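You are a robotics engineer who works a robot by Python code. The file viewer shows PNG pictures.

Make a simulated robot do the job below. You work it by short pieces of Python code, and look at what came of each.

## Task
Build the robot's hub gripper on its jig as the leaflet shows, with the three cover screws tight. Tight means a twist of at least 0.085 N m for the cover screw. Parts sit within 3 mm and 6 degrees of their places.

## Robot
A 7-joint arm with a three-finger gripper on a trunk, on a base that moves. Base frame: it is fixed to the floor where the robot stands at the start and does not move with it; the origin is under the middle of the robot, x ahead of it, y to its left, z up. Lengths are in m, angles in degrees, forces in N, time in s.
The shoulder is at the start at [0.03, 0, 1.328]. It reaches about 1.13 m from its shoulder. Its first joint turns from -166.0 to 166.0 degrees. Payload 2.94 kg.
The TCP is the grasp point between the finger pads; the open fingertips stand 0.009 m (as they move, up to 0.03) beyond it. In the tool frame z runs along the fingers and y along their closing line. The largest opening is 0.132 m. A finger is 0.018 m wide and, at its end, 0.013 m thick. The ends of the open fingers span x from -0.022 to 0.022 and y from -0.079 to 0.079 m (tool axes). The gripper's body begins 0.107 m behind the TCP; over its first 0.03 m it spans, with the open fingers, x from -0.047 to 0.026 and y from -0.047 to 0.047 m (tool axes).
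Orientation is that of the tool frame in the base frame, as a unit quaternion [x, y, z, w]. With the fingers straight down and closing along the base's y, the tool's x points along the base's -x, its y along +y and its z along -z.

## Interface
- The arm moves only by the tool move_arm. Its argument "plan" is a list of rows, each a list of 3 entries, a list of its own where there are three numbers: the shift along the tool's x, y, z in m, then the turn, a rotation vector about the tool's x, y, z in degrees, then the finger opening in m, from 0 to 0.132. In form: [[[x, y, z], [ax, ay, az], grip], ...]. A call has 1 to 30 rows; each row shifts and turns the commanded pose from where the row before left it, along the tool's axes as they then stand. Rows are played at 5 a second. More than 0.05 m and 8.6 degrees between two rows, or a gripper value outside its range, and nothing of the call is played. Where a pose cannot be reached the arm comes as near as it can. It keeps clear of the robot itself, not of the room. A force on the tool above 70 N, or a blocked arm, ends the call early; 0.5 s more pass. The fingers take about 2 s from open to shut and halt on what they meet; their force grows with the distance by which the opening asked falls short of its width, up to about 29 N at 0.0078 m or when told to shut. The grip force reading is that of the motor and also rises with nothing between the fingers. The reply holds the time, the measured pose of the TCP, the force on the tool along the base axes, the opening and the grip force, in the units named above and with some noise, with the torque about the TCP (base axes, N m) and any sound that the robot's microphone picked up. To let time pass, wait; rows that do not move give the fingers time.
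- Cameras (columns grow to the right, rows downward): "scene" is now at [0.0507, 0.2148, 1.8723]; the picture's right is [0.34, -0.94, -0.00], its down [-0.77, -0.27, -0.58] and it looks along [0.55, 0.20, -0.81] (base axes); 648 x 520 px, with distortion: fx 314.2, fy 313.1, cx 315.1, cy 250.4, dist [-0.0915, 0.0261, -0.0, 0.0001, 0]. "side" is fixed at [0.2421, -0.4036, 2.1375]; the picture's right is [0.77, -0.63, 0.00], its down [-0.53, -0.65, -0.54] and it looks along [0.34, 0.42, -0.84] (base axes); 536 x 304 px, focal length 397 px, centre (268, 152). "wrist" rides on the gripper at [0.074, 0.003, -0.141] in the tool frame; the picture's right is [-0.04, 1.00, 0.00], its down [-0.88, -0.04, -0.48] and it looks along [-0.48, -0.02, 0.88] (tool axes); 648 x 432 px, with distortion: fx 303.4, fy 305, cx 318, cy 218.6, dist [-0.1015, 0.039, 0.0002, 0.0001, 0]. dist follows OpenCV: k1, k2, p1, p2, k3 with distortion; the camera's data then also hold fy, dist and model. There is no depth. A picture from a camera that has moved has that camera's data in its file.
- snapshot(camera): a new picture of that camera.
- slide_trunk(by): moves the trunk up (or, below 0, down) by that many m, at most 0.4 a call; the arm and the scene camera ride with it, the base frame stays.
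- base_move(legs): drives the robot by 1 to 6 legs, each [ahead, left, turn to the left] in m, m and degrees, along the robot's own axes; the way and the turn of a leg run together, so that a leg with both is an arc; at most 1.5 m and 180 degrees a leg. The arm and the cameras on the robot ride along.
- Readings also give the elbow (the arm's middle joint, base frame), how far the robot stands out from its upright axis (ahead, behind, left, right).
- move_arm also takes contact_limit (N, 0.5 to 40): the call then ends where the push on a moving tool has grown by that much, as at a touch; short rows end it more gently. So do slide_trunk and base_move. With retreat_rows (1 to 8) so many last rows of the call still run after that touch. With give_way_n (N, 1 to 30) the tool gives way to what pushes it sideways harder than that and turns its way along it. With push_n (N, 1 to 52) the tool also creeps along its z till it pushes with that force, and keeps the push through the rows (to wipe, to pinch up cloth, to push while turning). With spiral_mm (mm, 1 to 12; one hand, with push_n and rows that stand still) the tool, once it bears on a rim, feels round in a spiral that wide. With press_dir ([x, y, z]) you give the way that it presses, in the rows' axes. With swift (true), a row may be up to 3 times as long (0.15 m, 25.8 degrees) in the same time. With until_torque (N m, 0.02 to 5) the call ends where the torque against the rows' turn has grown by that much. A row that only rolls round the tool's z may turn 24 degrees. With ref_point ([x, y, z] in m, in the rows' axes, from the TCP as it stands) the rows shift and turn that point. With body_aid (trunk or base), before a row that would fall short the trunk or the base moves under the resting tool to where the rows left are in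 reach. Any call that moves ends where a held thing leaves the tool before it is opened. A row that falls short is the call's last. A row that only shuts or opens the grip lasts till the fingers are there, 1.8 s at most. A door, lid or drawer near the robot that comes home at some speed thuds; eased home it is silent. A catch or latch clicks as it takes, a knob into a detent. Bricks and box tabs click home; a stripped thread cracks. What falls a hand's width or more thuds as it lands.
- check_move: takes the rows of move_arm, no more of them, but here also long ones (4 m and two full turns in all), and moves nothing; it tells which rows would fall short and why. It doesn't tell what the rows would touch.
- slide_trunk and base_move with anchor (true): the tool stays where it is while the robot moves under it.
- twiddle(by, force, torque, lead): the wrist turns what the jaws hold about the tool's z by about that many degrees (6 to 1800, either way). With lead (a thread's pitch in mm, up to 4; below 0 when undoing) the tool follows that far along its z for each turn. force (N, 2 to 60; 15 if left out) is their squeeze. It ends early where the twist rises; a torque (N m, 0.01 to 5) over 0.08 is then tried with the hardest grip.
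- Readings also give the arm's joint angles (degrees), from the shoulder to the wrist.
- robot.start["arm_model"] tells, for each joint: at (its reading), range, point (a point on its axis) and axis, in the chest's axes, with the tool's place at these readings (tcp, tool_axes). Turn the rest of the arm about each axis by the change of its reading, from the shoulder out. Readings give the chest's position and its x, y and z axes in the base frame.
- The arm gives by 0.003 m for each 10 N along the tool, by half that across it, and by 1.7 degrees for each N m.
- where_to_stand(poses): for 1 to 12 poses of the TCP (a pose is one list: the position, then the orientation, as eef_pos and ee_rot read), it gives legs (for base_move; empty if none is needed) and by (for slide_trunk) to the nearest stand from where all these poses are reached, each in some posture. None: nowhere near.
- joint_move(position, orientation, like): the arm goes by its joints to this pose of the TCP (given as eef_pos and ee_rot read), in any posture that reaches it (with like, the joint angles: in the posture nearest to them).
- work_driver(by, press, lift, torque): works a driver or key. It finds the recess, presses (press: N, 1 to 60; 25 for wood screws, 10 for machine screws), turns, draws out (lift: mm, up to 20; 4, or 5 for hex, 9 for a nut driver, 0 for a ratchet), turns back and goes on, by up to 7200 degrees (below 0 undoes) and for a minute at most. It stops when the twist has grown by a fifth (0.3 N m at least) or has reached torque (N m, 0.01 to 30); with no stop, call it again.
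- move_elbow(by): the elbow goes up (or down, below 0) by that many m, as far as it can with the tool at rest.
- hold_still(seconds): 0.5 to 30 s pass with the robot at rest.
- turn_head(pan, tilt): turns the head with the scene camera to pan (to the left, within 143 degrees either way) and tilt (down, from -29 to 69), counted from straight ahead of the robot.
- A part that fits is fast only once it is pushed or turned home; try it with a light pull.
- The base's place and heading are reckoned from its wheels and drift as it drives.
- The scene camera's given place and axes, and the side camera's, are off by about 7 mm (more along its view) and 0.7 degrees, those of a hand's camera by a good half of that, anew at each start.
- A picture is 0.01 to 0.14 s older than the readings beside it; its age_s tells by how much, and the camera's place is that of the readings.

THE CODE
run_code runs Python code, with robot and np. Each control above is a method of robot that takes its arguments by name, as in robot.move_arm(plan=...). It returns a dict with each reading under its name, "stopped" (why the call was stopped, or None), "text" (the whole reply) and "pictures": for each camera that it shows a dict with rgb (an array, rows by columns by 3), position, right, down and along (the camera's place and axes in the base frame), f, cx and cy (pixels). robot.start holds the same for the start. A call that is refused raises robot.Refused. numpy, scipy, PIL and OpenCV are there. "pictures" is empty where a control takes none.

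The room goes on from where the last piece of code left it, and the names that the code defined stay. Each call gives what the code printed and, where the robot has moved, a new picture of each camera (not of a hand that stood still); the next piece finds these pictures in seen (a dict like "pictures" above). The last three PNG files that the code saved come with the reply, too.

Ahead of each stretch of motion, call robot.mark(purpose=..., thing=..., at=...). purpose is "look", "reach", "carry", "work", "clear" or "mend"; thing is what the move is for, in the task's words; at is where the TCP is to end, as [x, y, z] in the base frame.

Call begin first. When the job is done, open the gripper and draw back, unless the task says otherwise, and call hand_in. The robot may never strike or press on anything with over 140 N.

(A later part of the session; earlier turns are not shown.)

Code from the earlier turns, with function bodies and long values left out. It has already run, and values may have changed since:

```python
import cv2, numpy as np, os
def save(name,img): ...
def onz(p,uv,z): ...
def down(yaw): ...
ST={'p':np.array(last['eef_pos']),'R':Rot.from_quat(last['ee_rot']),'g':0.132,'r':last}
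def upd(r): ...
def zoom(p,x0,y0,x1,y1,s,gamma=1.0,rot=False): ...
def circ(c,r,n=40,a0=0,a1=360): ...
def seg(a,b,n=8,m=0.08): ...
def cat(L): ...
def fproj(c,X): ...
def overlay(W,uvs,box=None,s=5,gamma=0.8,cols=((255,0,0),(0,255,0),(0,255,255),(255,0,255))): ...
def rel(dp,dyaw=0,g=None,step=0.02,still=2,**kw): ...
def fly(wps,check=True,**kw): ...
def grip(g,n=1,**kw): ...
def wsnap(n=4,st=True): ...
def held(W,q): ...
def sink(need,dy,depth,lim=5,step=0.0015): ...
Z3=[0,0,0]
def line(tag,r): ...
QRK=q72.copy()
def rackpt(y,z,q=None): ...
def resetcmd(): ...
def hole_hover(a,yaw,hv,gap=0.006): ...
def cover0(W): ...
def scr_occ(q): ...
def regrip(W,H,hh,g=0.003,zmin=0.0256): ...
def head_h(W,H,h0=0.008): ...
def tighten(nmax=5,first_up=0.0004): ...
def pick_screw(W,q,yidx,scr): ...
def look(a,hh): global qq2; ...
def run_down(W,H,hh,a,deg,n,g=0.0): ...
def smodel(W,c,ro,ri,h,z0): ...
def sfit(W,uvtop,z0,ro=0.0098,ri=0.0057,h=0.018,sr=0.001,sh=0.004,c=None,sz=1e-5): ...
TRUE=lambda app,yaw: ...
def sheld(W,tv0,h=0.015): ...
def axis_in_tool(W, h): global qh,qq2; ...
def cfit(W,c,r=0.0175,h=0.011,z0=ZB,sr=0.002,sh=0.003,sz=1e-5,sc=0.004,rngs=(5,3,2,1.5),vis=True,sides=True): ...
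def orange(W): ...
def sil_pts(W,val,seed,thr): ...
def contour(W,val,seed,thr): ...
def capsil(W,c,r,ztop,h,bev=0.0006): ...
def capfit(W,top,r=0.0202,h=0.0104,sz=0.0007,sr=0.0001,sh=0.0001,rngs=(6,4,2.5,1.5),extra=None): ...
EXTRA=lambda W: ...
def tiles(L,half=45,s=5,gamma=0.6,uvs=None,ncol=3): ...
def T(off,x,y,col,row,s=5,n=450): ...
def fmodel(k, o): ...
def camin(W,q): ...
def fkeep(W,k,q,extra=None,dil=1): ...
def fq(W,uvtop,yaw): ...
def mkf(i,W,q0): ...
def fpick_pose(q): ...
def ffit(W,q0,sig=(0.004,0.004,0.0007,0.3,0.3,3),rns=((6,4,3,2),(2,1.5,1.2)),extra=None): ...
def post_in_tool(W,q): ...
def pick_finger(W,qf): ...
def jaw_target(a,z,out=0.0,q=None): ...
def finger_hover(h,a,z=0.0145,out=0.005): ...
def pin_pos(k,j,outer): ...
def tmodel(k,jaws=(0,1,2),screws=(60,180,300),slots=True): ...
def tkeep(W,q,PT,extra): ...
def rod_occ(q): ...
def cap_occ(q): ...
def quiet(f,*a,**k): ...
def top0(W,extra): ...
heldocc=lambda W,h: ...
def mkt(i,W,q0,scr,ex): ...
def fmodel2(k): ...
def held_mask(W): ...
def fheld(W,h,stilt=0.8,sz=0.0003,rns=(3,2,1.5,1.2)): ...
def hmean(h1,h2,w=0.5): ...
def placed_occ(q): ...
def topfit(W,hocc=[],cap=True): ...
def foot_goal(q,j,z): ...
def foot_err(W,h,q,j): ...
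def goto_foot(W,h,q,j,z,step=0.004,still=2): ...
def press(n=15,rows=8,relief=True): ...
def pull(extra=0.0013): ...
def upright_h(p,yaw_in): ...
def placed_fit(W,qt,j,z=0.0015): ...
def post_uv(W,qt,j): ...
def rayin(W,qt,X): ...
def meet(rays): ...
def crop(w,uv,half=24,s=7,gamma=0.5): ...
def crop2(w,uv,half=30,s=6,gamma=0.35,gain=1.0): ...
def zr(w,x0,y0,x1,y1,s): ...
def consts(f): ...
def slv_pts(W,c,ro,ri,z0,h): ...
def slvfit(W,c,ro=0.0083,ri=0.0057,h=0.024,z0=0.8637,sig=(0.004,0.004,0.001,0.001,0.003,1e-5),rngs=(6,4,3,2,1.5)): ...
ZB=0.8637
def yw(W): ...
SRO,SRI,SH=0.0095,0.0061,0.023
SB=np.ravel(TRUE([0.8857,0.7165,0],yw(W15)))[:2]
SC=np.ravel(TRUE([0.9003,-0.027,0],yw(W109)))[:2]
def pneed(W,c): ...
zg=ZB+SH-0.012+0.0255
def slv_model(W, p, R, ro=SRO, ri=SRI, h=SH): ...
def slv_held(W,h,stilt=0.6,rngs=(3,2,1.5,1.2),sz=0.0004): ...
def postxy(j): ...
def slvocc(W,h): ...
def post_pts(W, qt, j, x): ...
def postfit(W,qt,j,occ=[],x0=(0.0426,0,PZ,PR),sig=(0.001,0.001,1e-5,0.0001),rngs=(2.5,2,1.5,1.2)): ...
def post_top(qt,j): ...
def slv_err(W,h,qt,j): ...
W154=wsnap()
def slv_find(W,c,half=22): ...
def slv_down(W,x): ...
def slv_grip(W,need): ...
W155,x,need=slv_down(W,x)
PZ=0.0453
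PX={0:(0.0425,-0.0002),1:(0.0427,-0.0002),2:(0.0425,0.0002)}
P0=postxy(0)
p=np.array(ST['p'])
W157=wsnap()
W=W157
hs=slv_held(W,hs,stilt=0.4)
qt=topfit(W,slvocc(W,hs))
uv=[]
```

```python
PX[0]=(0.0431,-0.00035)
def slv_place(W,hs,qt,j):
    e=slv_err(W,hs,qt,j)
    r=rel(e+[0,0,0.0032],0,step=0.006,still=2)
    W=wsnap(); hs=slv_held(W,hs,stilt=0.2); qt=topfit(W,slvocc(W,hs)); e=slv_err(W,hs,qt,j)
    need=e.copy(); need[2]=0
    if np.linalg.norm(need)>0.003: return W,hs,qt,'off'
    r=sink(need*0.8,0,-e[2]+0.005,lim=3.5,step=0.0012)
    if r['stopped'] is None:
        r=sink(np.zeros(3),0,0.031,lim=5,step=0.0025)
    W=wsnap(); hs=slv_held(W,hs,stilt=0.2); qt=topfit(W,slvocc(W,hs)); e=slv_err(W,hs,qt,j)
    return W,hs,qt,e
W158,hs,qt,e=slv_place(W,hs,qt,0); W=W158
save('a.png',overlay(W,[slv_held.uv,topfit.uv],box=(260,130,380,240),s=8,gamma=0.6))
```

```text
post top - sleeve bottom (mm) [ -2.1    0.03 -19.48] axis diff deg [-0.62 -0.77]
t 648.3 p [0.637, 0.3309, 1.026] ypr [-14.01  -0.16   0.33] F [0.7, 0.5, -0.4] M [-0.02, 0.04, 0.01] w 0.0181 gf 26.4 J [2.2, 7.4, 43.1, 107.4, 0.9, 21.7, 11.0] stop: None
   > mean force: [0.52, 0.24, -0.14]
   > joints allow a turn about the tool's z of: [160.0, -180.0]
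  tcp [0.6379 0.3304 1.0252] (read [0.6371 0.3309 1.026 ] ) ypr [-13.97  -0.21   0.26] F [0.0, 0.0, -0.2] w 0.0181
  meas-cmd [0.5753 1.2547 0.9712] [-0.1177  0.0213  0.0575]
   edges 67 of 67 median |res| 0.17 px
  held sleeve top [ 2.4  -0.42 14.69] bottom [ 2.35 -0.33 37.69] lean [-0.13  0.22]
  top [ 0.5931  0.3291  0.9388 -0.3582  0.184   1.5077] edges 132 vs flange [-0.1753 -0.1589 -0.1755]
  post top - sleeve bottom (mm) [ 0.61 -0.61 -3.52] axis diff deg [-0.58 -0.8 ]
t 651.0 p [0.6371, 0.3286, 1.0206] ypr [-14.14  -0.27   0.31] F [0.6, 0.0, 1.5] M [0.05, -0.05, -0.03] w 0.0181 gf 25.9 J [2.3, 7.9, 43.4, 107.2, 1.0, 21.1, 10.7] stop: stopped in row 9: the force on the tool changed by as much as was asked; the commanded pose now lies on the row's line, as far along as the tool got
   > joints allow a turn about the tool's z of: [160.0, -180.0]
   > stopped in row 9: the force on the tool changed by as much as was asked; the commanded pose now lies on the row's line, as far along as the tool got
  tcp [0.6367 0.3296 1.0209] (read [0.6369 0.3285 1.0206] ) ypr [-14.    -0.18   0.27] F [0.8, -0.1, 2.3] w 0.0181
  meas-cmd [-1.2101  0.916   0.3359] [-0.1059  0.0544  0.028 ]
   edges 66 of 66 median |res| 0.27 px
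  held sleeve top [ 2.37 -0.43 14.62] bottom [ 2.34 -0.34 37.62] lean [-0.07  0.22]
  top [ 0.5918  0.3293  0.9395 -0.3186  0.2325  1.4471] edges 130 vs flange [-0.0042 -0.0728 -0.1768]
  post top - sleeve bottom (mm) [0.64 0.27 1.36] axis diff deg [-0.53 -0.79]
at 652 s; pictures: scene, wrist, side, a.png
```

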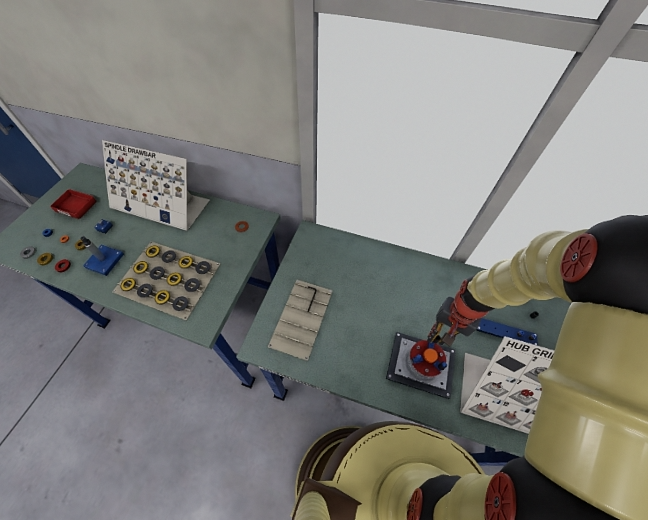

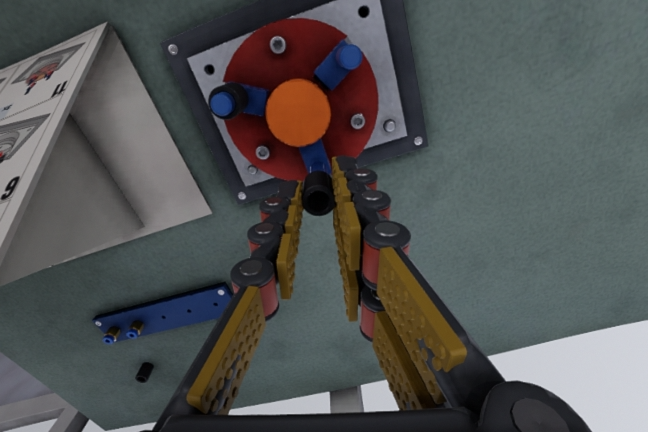

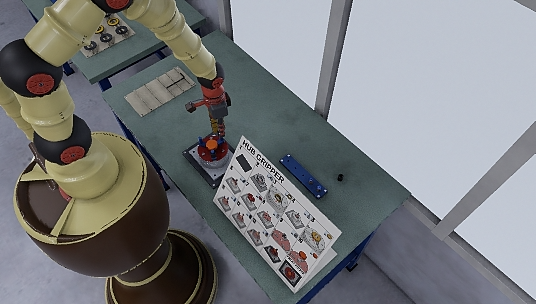

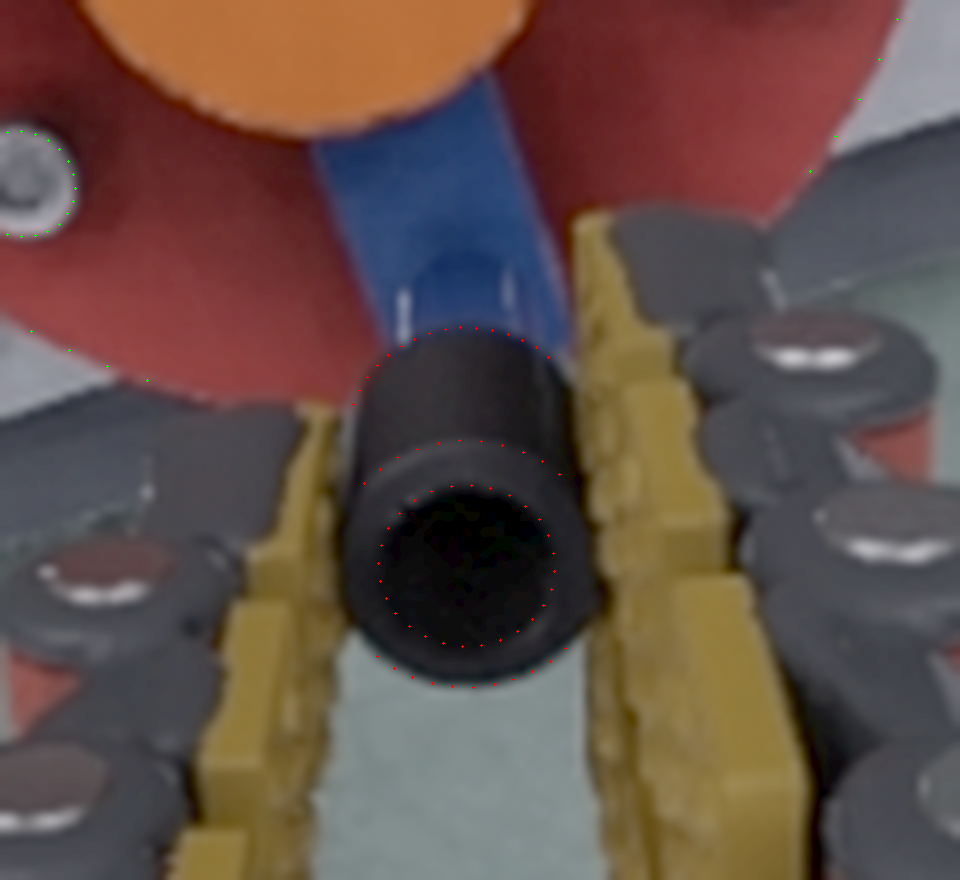

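```python
robot.mark(purpose='work',thing='sleeve',at=[0.6375,0.329,0.990])
def spiral(g,n=14,mm=2.5):
    r=robot.move_arm(plan=[[Z3,Z3,g]]*3,push_n=n,spiral_mm=mm)
    upd(r); line('spiral',r); print([l for l in r['text'].splitlines() if 'heard' in l or 'went' in l or 'mean' in l])
    resetcmd(); return r
r=spiral(0.008,16)
W159=wsnap(); W=W159
hs=slv_held(W,hs,stilt=0.3); qt=topfit(W,slvocc(W,hs)); e=slv_err(W,hs,qt,0)
save('a.png',overlay(W,[slv_held.uv,topfit.uv],box=(260,130,380,240),s=8,gamma=0.6))
```

```text
spiral t 655.5 p [0.6411, 0.3298, 0.9896] yaw -14.1 F [-0.9, 1.1, 3.0] M [0.07, -0.02, 0.02] w 0.0181 gf 26.5 stopped in row 3: it sank and bears again, or is held from two sides; the commanded pose is now the measured one 
['mean force: [0.69, 0.65, 5.39]', 'the tool went since the first touch: [0.0023, 0.0003, -0.0302]']
  tcp [0.6398 0.3291 0.9905] (read [0.6395 0.3297 0.9904] ) ypr [-14.02   0.94   0.03] F [0.4, -0.1, 1.8] w 0.0181
  meas-cmd [-1.2938 -0.7231  0.9413] [-0.2058 -0.072   0.12  ]
   edges 60 of 67 median |res| 0.21 px
  held sleeve top [ 2.49 -0.4  14.49] bottom [ 2.47 -0.35 37.49] lean [-0.04  0.13]
  top [ 0.593   0.3284  0.9398 -0.3198  0.1856  1.5472] edges 127 vs flange [-0.1771 -0.0672 -0.1488]
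  post top - sleeve bottom (mm) [-0.46  0.14 31.85] axis diff deg [ 0.68 -0.47]
at 657 s; pictures: scene, wrist, side, a.png
```

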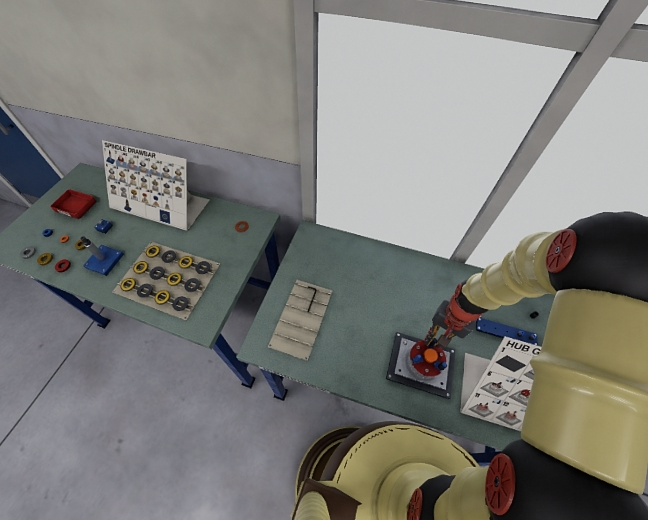

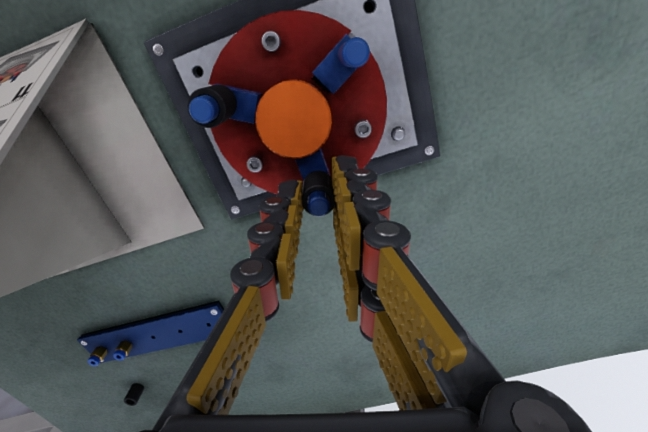

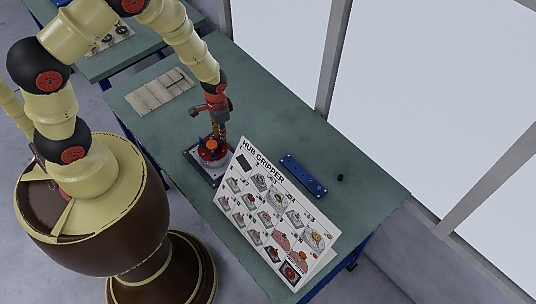

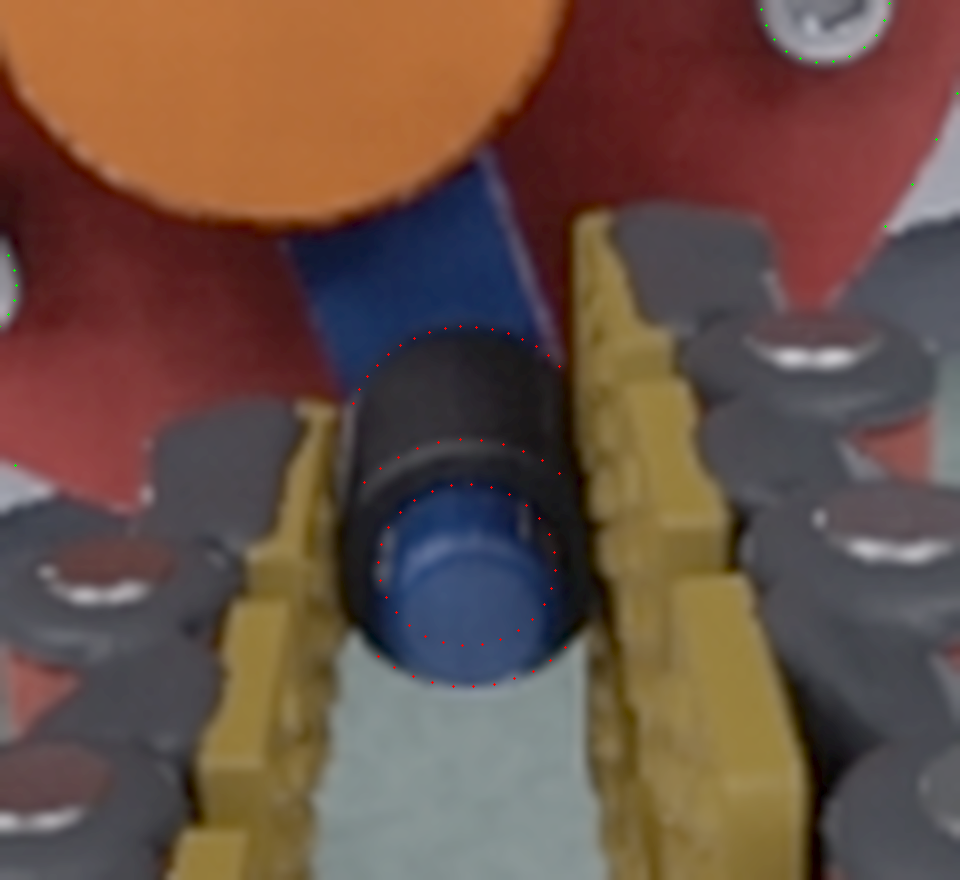

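```python
z0=W['tp'][2]
r=robot.move_arm(plan=[[[0,0,0.002],Z3,0.008]]*6+[[Z3,Z3,0.008]]*2,contact_limit=38)
upd(r); line('firm',r); print([l for l in r['text'].splitlines() if 'heard' in l or 'mean' in l]); resetcmd()
W160=wsnap(); W=W160
hs=slv_held(W,hs,stilt=0.3,sz=0.0008); qt=topfit(W,slvocc(W,hs)); e=slv_err(W,hs,qt,0)
save('a.png',np.hstack([zoom(W159,280,140,360,230,7,0.5),zoom(W160,280,140,360,230,7,0.5)]))
```

```text
firm t 658.9 p [0.64, 0.3297, 0.99] yaw -14.1 F [-2.4, 0.6, 33.2] M [0.12, 0.15, -0.04] w 0.0181 gf 26.3 None 
['mean force: [-2.69, 1.2, 33.23]']
  tcp [0.6393 0.3283 0.9891] (read [0.6401 0.3297 0.99  ] ) ypr [-14.22   1.03   0.16] F [-2.4, 1.0, 33.7] w 0.0181
  meas-cmd [-0.7007 -1.4491 -0.9197] [-0.0633  0.1371 -0.0806]
   edges 60 of 67 median |res| 0.22 px
  held sleeve top [ 2.66 -0.4  13.97] bottom [ 2.63 -0.38 36.97] lean [-0.07  0.05]
  top [ 0.5919  0.3278  0.9387 -0.3392  0.1932  1.4342] edges 127 vs flange [-0.0752 -0.0562 -0.2401]
  post top - sleeve bottom (mm) [-0.84  0.14 31.73] axis diff deg [ 0.76 -0.54]
at 659 s; pictures: scene, wrist, side, a.png
```

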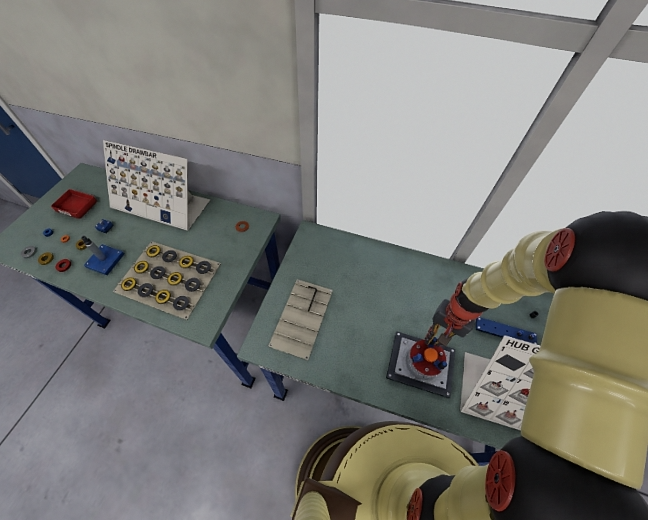

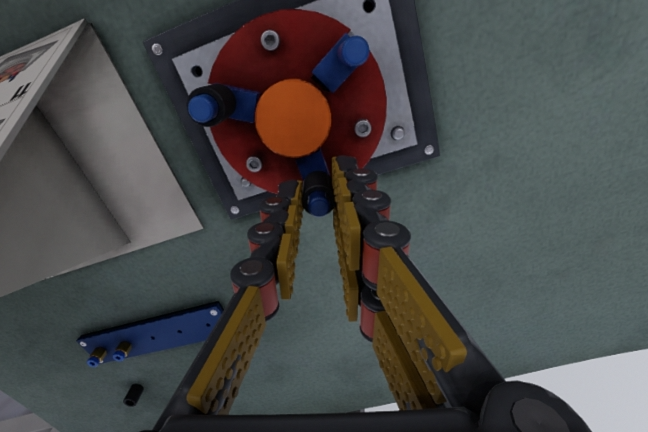

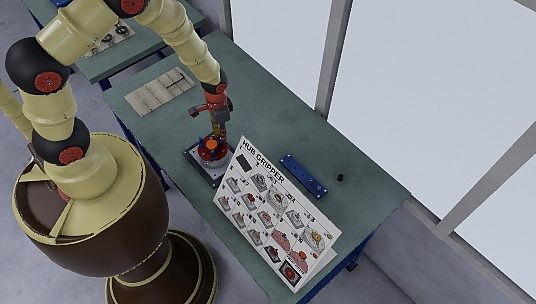

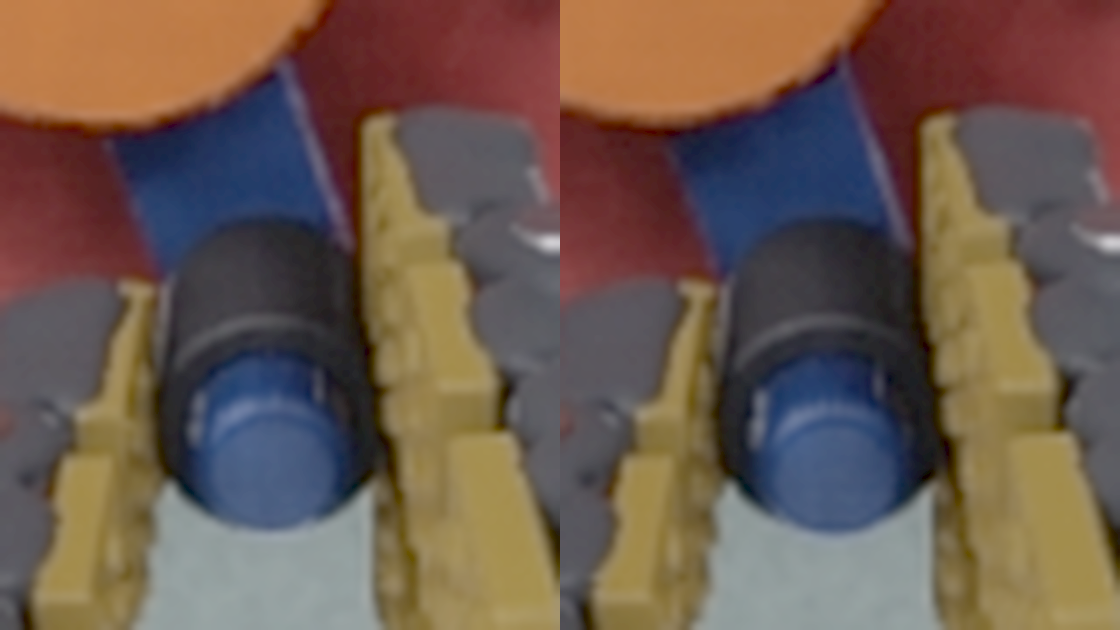

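```python
p=np.array(ST['p'])
robot.mark(purpose='clear',thing='sleeve',at=list(p+[0,0,0.05]))
r=robot.move_arm(plan=[[[0,0,-0.0057],Z3,0.008]]*2+[[Z3,Z3,0.029]]); upd(r); line('ease',r); resetcmd()
_=quiet(wsnap); p=np.array(ST['p']); ST['g']=0.029
SLEEVED=[2,0]
robot.mark(purpose='reach',thing='sleeve',at=[SC[0],SC[1],0.9002])
r=fly([(p+[0,0,0.050],ST['R'],0.030),(np.array([0.79,0.28,1.04]),down(12),0.036),(np.r_[SC,0.975],down(62),0.036),(np.r_[SC,0.926],down(62),0.036)],rad=0.025)
W161=wsnap(); W=W161
x=slv_find(W,SC+W['tR'].apply([0.0024,-0.0004,0])[:2]); print(pneed(W,x))
```

```text
ease t 660.6 p [0.638, 0.3292, 0.9899] yaw -14.1 F [-0.7, 0.1, 0.3] M [0.02, -0.01, -0.01] w 0.0292 gf 0.0 None 
19 rows
t 665.8 p [0.9021, -0.0283, 0.9258] ypr [62.01  0.06  0.1 ] F [0.0, 0.0, -0.8] M [-0.04, -0.01, 0.04] w 0.0361 gf 0.1 J [28.4, 63.3, 19.0, 45.8, 0.0, 51.6, -90.4] stop: None
   > mean force: [-0.14, -0.04, -0.07]
   > joints allow a turn about the tool's z of: [260.0, -80.0]
  tcp [ 0.9028 -0.0277  0.9262] (read [ 0.9023 -0.0288  0.9261] ) ypr [61.93 -0.03 -0.02] F [0.4, 1.0, -0.5] w 0.0361
  meas-cmd [2.8709 1.3433 2.2545] [-0.1394 -0.133  -0.1192]
   edges 97 of 98 median |res| 0.15 px
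  sleeve [900.78 -29.09   9.46   6.12  23.13 863.61]
[-0.0011  0.0009  0.    ]
at 667 s; pictures: scene, wrist, side, a.png
```

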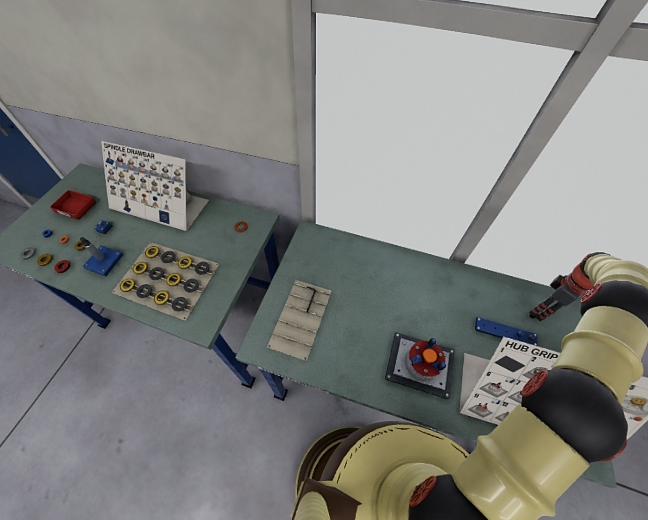

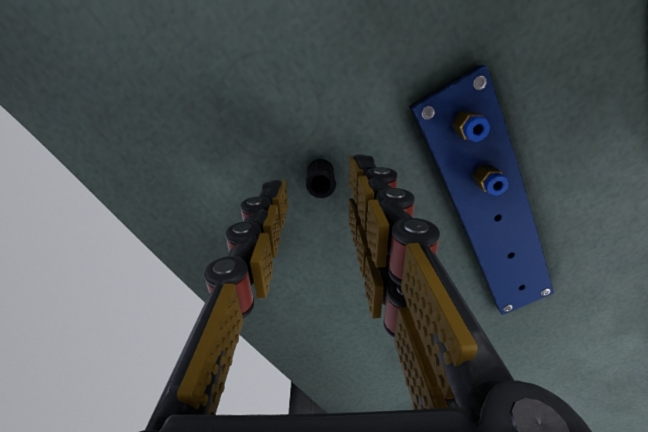

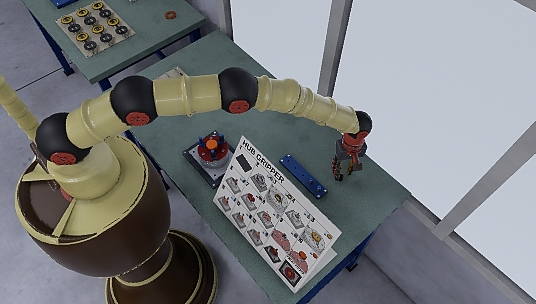

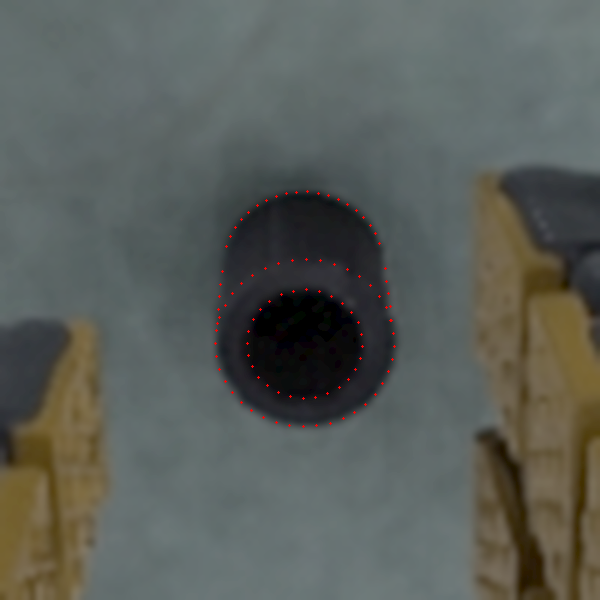

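```python
W162,x,need=slv_down(W,x)
if np.linalg.norm(need)<0.004:
    W163,hs=slv_grip(W162,need); W=W163
save('b.png',np.hstack([zoom(W161,440,95,530,215,7,0.6),zoom(W162,465,110,555,230,7,0.6)]))
```

```text
5 rows
t 667.8 p [0.9003, -0.028, 0.9004] ypr [61.91  0.12  0.2 ] F [0.9, 0.5, 0.2] M [-0.02, -0.01, -0.02] w 0.032 gf 0.0 J [28.4, 65.7, 18.9, 44.5, 0.1, 50.7, -90.5] stop: None
   > mean force: [-0.04, -0.01, 0.28]
   > joints allow a turn about the tool's z of: [260.0, -80.0]
  tcp [ 0.9    -0.0285  0.8997] (read [ 0.9003 -0.0278  0.9002] ) ypr [61.96  0.18  0.03] F [-0.2, 0.1, 0.0] w 0.032
  meas-cmd [ 1.328  -0.3517  1.4819] [-0.0873  0.0699 -0.0874]
   edges 97 of 98 median |res| 0.18 px
  sleeve [900.   -31.21   9.42   6.12  23.66 863.39]
need [ 0.8891 -0.5055  0.    ] z -0.0004677100687697777
t 670.0 p [0.8999, -0.0269, 0.8984] ypr [62.1  -0.14  0.22] F [-0.1, -0.5, -0.1] M [0.01, 0.0, -0.01] w 0.018 gf 25.4 J [28.5, 65.4, 19.2, 44.8, 0.6, 50.2, -90.9] stop: None
   > mean force: [0.14, 0.03, -0.15]
   > joints allow a turn about the tool's z of: [260.0, -80.0]
  tcp [ 0.8995 -0.027   0.8993] (read [ 0.9    -0.0269  0.8984] ) ypr [62.04 -0.22  0.24] F [-0.2, -0.6, 0.2] w 0.018
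  meas-cmd [0.8164 1.0944 1.0728] [ 0.1162 -0.3286 -0.0119]
   edges 61 of 65 median |res| 0.26 px
  held sleeve top [ 2.56 -0.42 12.62] bottom [ 2.79 -0.39 35.62] lean [0.57 0.07]
at 671 s; pictures: scene, wrist, side, a.png, b.png
```

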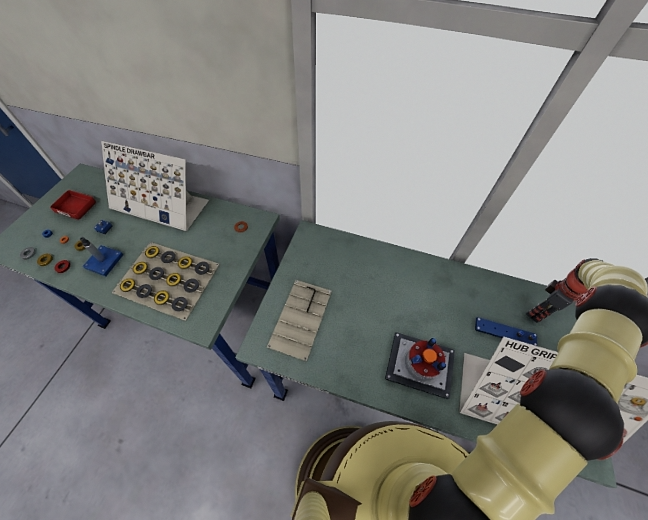

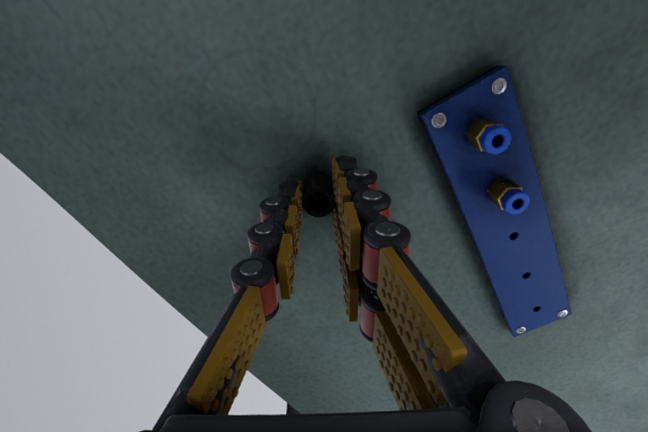

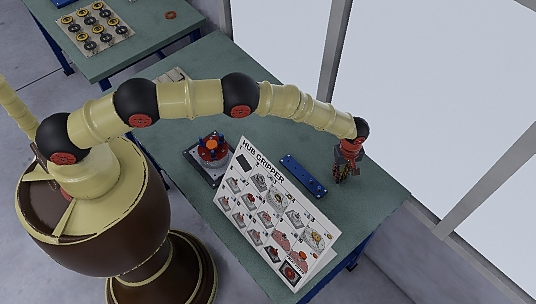

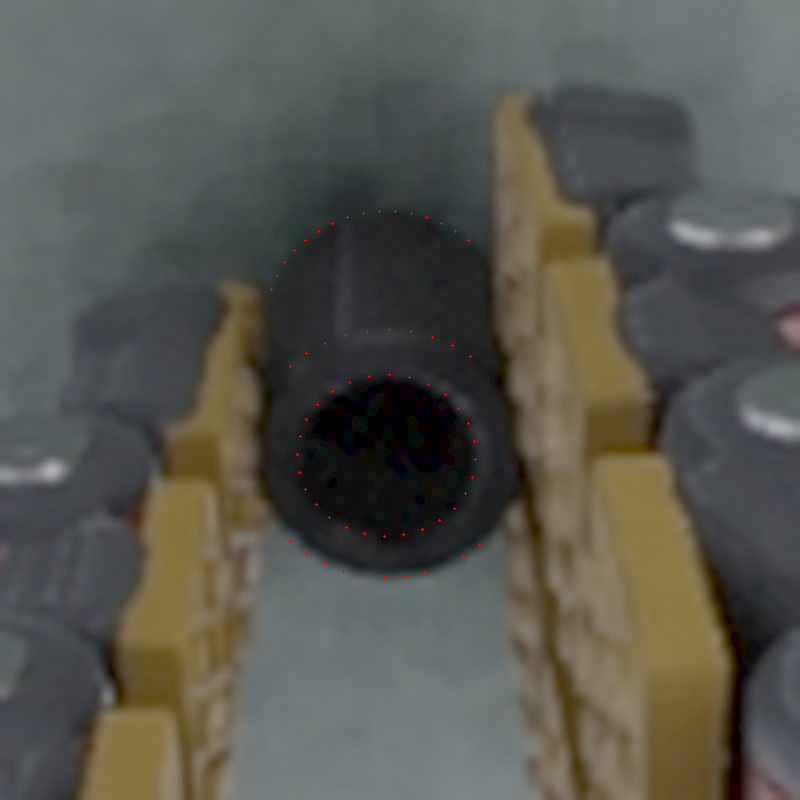

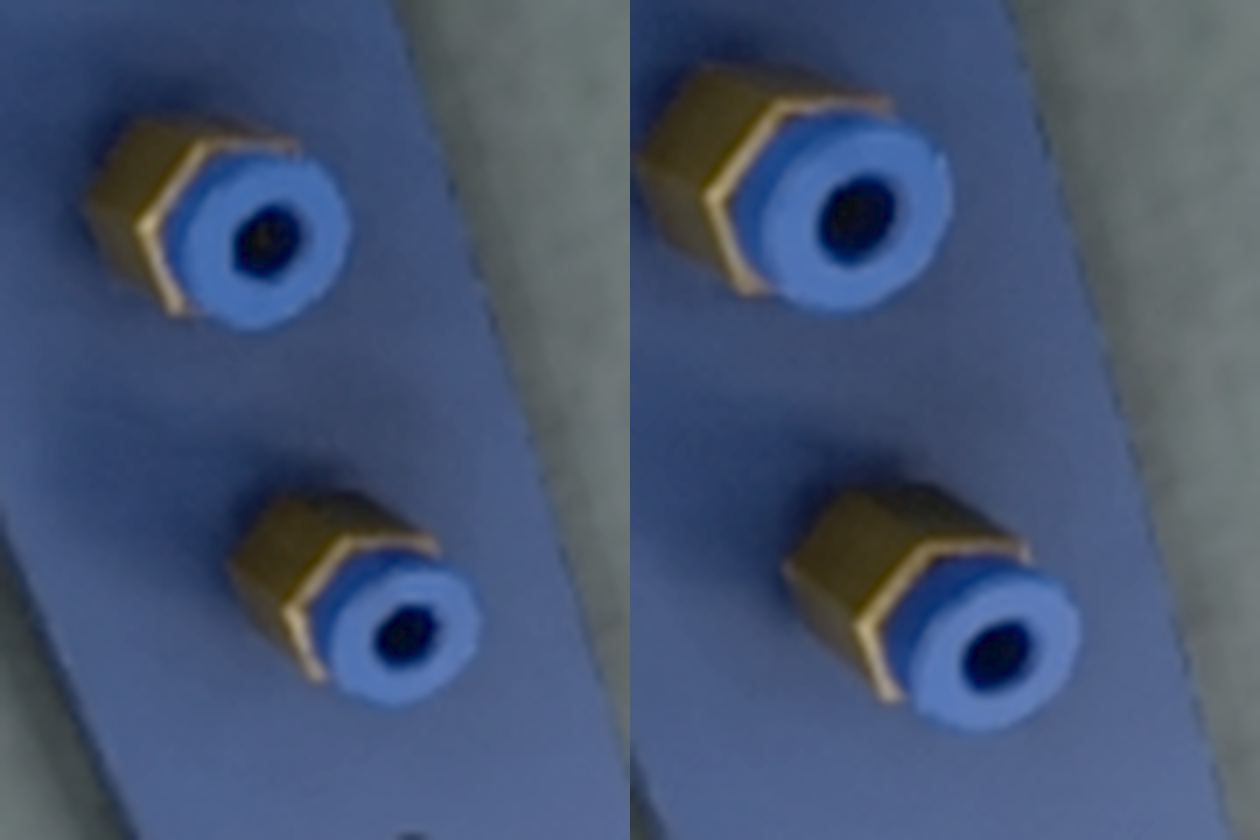

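```python
P1=postxy(1); p=np.array(ST['p'])
robot.mark(purpose='carry',thing='sleeve',at=[P1[0],P1[1],0.989])
r=fly([(p+[0,0,0.06],ST['R'],0.008),(np.array([0.79,0.31,1.05]),down(88),0.008),(np.r_[P1,1.058],down(106),0.008),(np.r_[P1,1.044],down(106),0.008)],rad=0.03)
W164=wsnap(); W=W164
hs=slv_held(W,hs,stilt=0.4)
qt=topfit(W,slvocc(W,hs)); uv=[]
xx=postfit(W,qt,1,slvocc(W,hs),x0=(0.0432,0,PZ,0.0058)); uv.append(postfit.uv)
e=slv_err(W,hs,qt,1)
save('a.png',overlay(W,[slv_held.uv,topfit.uv]+uv,box=(200,20,440,240),s=5,gamma=0.6))
```

```text
21 rows
t 675.9 p [0.573, 0.3642, 1.043] ypr [106.01   0.18  -0.43] F [0.0, -0.2, 0.3] M [0.01, -0.02, 0.01] w 0.018 gf 25.7 J [-3.4, -1.2, 45.0, 116.2, -0.9, 20.0, -101.7] stop: None
   > mean force: [0.18, -0.07, -0.05]
   > joints allow a turn about the tool's z of: [270.0, -70.0]
  tcp [0.5721 0.3644 1.0448] (read [0.5735 0.3641 1.0426] ) ypr [105.95   0.23  -0.33] F [0.5, -0.6, 0.7] w 0.018
  meas-cmd [-0.6266  0.4079  0.7648] [-0.2118 -0.0981 -0.0614]
   edges 62 of 65 median |res| 0.19 px
  held sleeve top [ 2.53 -0.3  12.7 ] bottom [ 2.63 -0.33 35.7 ] lean [ 0.24 -0.07]
  top [ 0.5963  0.3268  0.9412 -0.0987 -0.4395  1.5385] edges 135 vs flange [-0.1977  0.1231 -0.0841]
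   edges 5 of 5 median |res| 0.49 px
  post 1 [42.81 -0.91 45.3   5.81] sd [0.92 0.39 0.01 0.09]
  post top - sleeve bottom (mm) [  0.82   1.65 -22.77] axis diff deg [0.53 0.44]
at 677 s; pictures: scene, wrist, side, a.png
```

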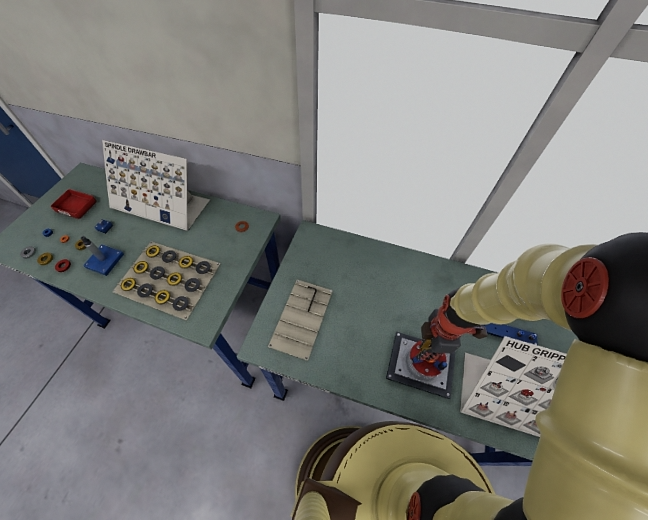

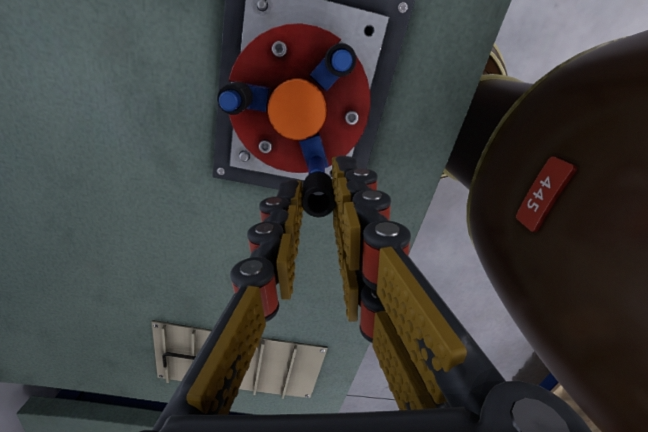

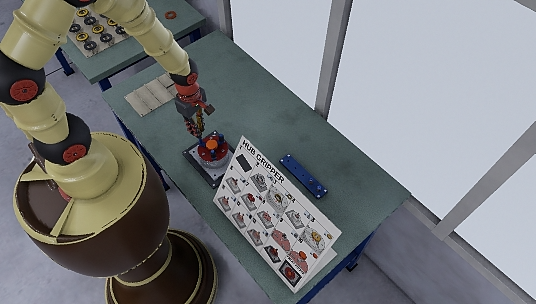

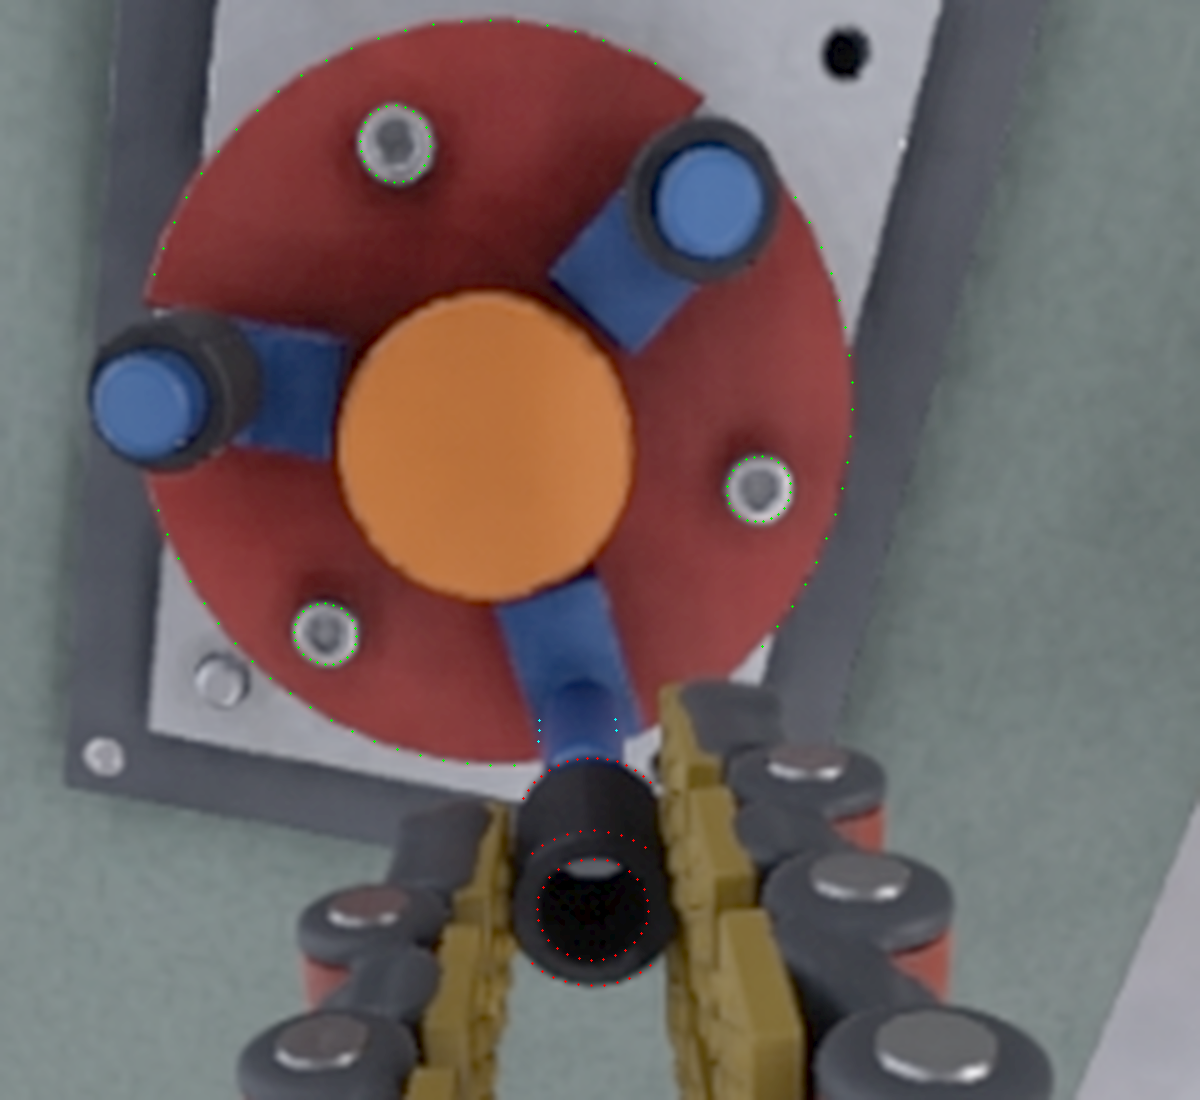

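```python
PX[1]=(0.0438,0.0)
W165,hs,qt,e=slv_place(W,hs,qt,1); W=W165
if not isinstance(e,str) and e[2]<0.010 and np.linalg.norm(e[:2])<0.002:
    robot.mark(purpose='work',thing='sleeve',at=[P1[0],P1[1],0.989])
    r=spiral(0.008,16)
    W166=wsnap(); W=W166
    hs=slv_held(W,hs,stilt=0.3); qt=topfit(W,slvocc(W,hs)); e=slv_err(W,hs,qt,1)
save('a.png',overlay(W,[slv_held.uv,topfit.uv],box=(260,130,380,240),s=8,gamma=0.6))
```

```text
post top - sleeve bottom (mm) [  0.08   2.48 -22.77] axis diff deg [0.53 0.44]
t 678.4 p [0.5738, 0.3667, 1.0224] ypr [106.1    0.18  -0.44] F [0.1, -0.3, -0.4] M [0.02, 0.04, 0.02] w 0.018 gf 24.9 J [-3.6, 1.0, 46.5, 114.9, -1.2, 17.7, -101.2] stop: None
   > mean force: [0.01, 0.16, -0.28]
   > joints allow a turn about the tool's z of: [270.0, -70.0]
  tcp [0.5729 0.3657 1.0242] (read [0.5739 0.3666 1.0224] ) ypr [106.05   0.15  -0.47] F [-0.6, 0.2, 0.4] w 0.018
  meas-cmd [ 0.1952 -0.8228 -0.2711] [-0.3528 -0.1735  0.0355]
   edges 64 of 66 median |res| 0.19 px
  held sleeve top [ 2.47 -0.3  12.74] bottom [ 2.58 -0.33 35.74] lean [ 0.26 -0.07]
  top [ 0.5963  0.3262  0.9395 -0.1157 -0.4198  1.5668] edges 129 vs flange [-0.2602  0.2265  0.0421]
  post top - sleeve bottom (mm) [-0.84  0.59 -3.93] axis diff deg [0.43 0.59]
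t 681.0 p [0.5739, 0.3659, 1.0186] ypr [106.1    0.18  -0.44] F [0.0, 2.0, 0.2] M [-0.02, 0.01, -0.02] w 0.018 gf 25.1 J [-3.7, 1.5, 46.9, 114.6, -1.1, 17.0, -101.2] stop: stopped in row 8: the force on the tool changed by as much as was asked; the commanded pose now lies on the row's line, as far along as the tool got
   > joints allow a turn about the tool's z of: [270.0, -70.0]
   > stopped in row 8: the force on the tool changed by as much as was asked; the commanded pose now lies on the row's line, as far along as the tool got
  tcp [0.572  0.3658 1.0191] (read [0.5738 0.366  1.0188] ) ypr [105.93   0.18  -0.36] F [-0.5, -0.3, 0.3] w 0.018
  meas-cmd [-0.0165 -1.2578  0.5065] [-0.2488 -0.1499 -0.0846]
   edges 63 of 66 median |res| 0.24 px
  held sleeve top [ 2.43 -0.28 12.72] bottom [ 2.55 -0.32 35.72] lean [ 0.32 -0.11]
  top [ 0.5959  0.3259  0.9396 -0.1094 -0.4331  1.4278] edges 128 vs flange [-0.2501  0.1483 -0.0544]
  post top - sleeve bottom (mm) [-0.17  0.13  1.22] axis diff deg [0.42 0.53]
spiral t 701.3 p [0.5745, 0.3651, 0.9889] yaw 105.1 F [-5.0, 2.1, 8.5] M [0.1, 0.19, 0.0] w 0.018 gf 25.1 None 
['mean force: [0.34, -0.12, 6.97]', 'the tool went since the first touch: [0.0014, -0.0007, -0.0001]']
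  tcp [0.5739 0.3652 0.9884] (read [0.5746 0.365  0.9889] ) ypr [105.14   0.4   -0.02] F [-5.6, 1.6, 9.1] w 0.018
  meas-cmd [-0.6378  0.0707 -0.4914] [-0.0439 -0.01    0.0222]
   edges 61 of 66 median |res| 0.21 px
  held sleeve top [ 2.31 -0.11 12.63] bottom [ 2.44 -0.19 35.63] lean [ 0.32 -0.2 ]
  top [ 0.596   0.3265  0.9391 -0.1147 -0.4392  1.7041] edges 124 vs flange [-0.4493  0.3107  0.1689]
  post top - sleeve bottom (mm) [-1.82  1.02 31.33] axis diff deg [0.57 0.16]
at 702 s; pictures: scene, wrist, side, a.png
```

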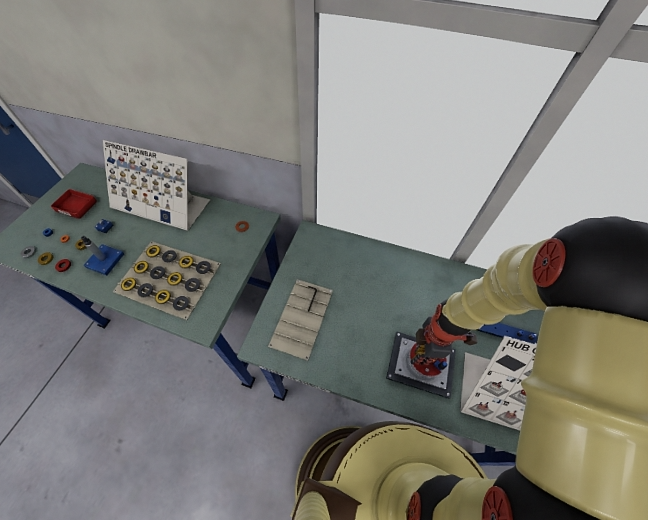

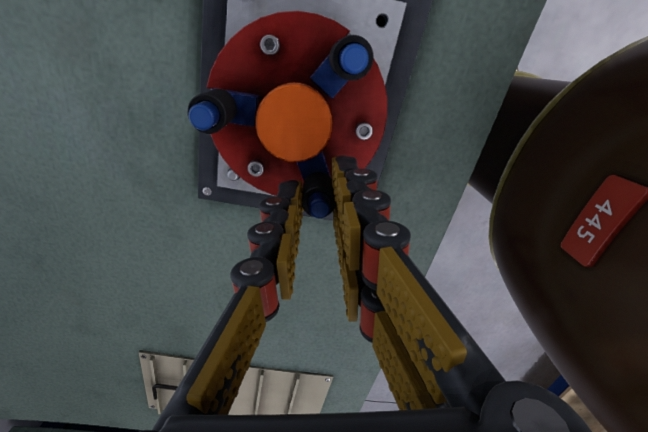

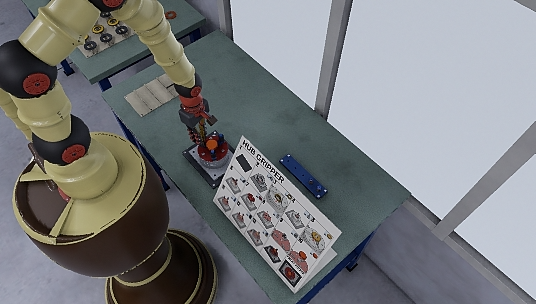

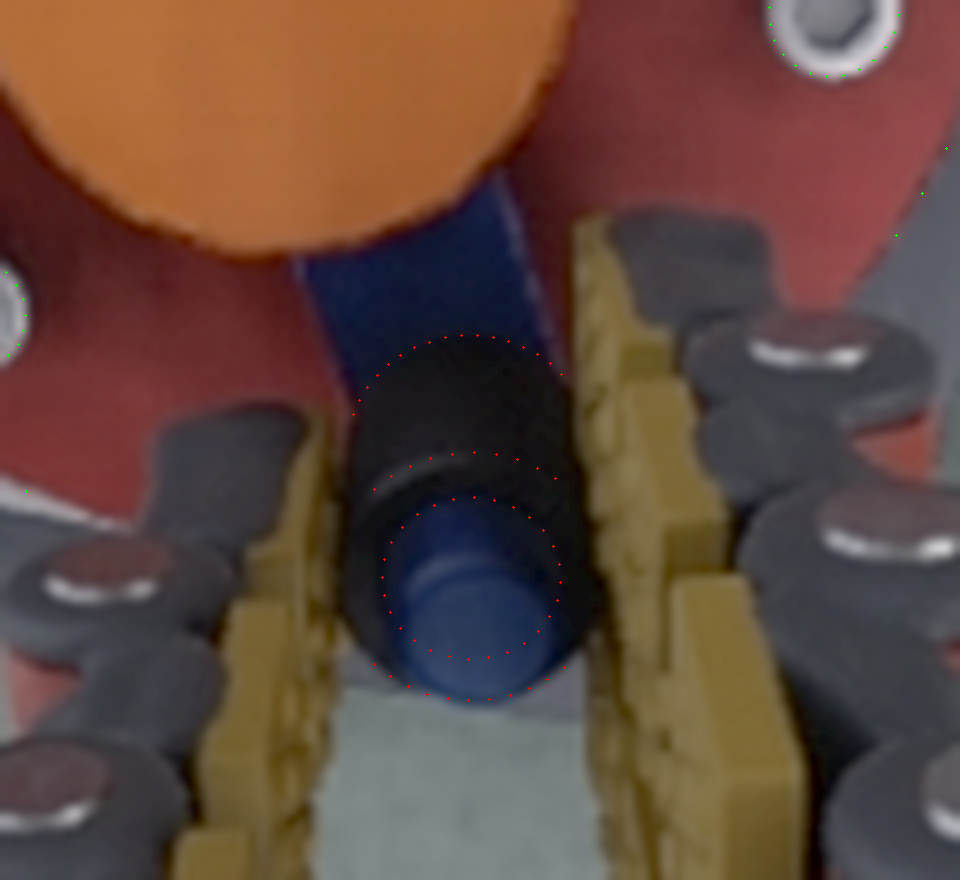

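```python
robot.mark(purpose='work',thing='sleeve',at=[0.5725,0.366,0.989])
r=rel([-0.0020,0.0008,0.0005],0,step=0.002,still=1)
r=press(15,rows=6)
W167=wsnap(); W=W167
hs=slv_held(W,hs,stilt=0.3); qt=topfit(W,slvocc(W,hs)); e=slv_err(W,hs,qt,1)
# meanwhile: measure the fittings in the rack from the stored close views
def fit_pts(W,x):
    # x: cx,cy,yaw,z0,hex across flats/2,hex height,collet r,top height
    c=np.array(x[:2]); z0=x[3]; a=x[4]; Rc=a/np.cos(np.radians(30))
    cam=np.array(W['position']); L=[]
    V=[c+Rc*np.array([np.cos(np.radians(x[2]+30+60*k)),np.sin(np.radians(x[2]+30+60*k))]) for k in range(-1,6)]
    for k in fit_pts.faces:
        v0,v1=V[k],V[k+1]
        L.append(seg(np.r_[v0,z0+x[5]],np.r_[v1,z0+x[5]],6,0.15)); L.append(seg(np.r_[v0,z0],np.r_[v1,z0],6,0.15))
    for k in fit_pts.corners:
        L.append(seg(np.r_[V[k],z0],np.r_[V[k],z0+x[5]],6,0.15))
    L.append(circ((c[0],c[1],z0+x[7]),x[6],32)); L.append(circ((c[0],c[1],z0+x[7]),0.0029,12))
    return cat(L)
def fit_vis(W,c,yaw,a=0.0075):
    d=np.array(W['position'])[:2]-np.array(c[:2])
    f=[k for k in range(6) if d@np.array([np.cos(np.radians(yaw+60*k)),np.sin(np.radians(yaw+60*k))])>a+0.012]
    fit_pts.faces=f; fit_pts.corners=sorted({k for k in f}|{k+1 for k in f})
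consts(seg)
print(QRK, rackpt(-0.04,0), rackpt(-0.08,0))
```

```text
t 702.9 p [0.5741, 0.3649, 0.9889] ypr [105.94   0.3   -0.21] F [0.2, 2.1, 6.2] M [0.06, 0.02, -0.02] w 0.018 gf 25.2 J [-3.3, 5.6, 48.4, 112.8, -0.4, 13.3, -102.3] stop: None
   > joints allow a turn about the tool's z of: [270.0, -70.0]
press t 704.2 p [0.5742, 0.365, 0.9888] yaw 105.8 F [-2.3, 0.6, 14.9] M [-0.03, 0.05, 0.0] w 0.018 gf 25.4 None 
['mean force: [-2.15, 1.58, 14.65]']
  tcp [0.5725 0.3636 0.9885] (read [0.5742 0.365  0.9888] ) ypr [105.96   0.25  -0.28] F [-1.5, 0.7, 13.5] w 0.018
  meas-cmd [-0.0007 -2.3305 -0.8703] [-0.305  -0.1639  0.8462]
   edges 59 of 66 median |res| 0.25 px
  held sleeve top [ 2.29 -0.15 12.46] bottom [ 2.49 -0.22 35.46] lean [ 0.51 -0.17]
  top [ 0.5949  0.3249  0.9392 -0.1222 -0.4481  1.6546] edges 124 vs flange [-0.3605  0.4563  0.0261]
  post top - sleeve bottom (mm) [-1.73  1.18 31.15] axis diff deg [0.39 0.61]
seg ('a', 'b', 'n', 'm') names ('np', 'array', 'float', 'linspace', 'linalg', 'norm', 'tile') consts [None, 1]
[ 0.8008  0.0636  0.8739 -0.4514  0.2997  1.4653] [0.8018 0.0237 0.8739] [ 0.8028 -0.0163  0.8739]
at 705 s; pictures: scene, wrist, side
```

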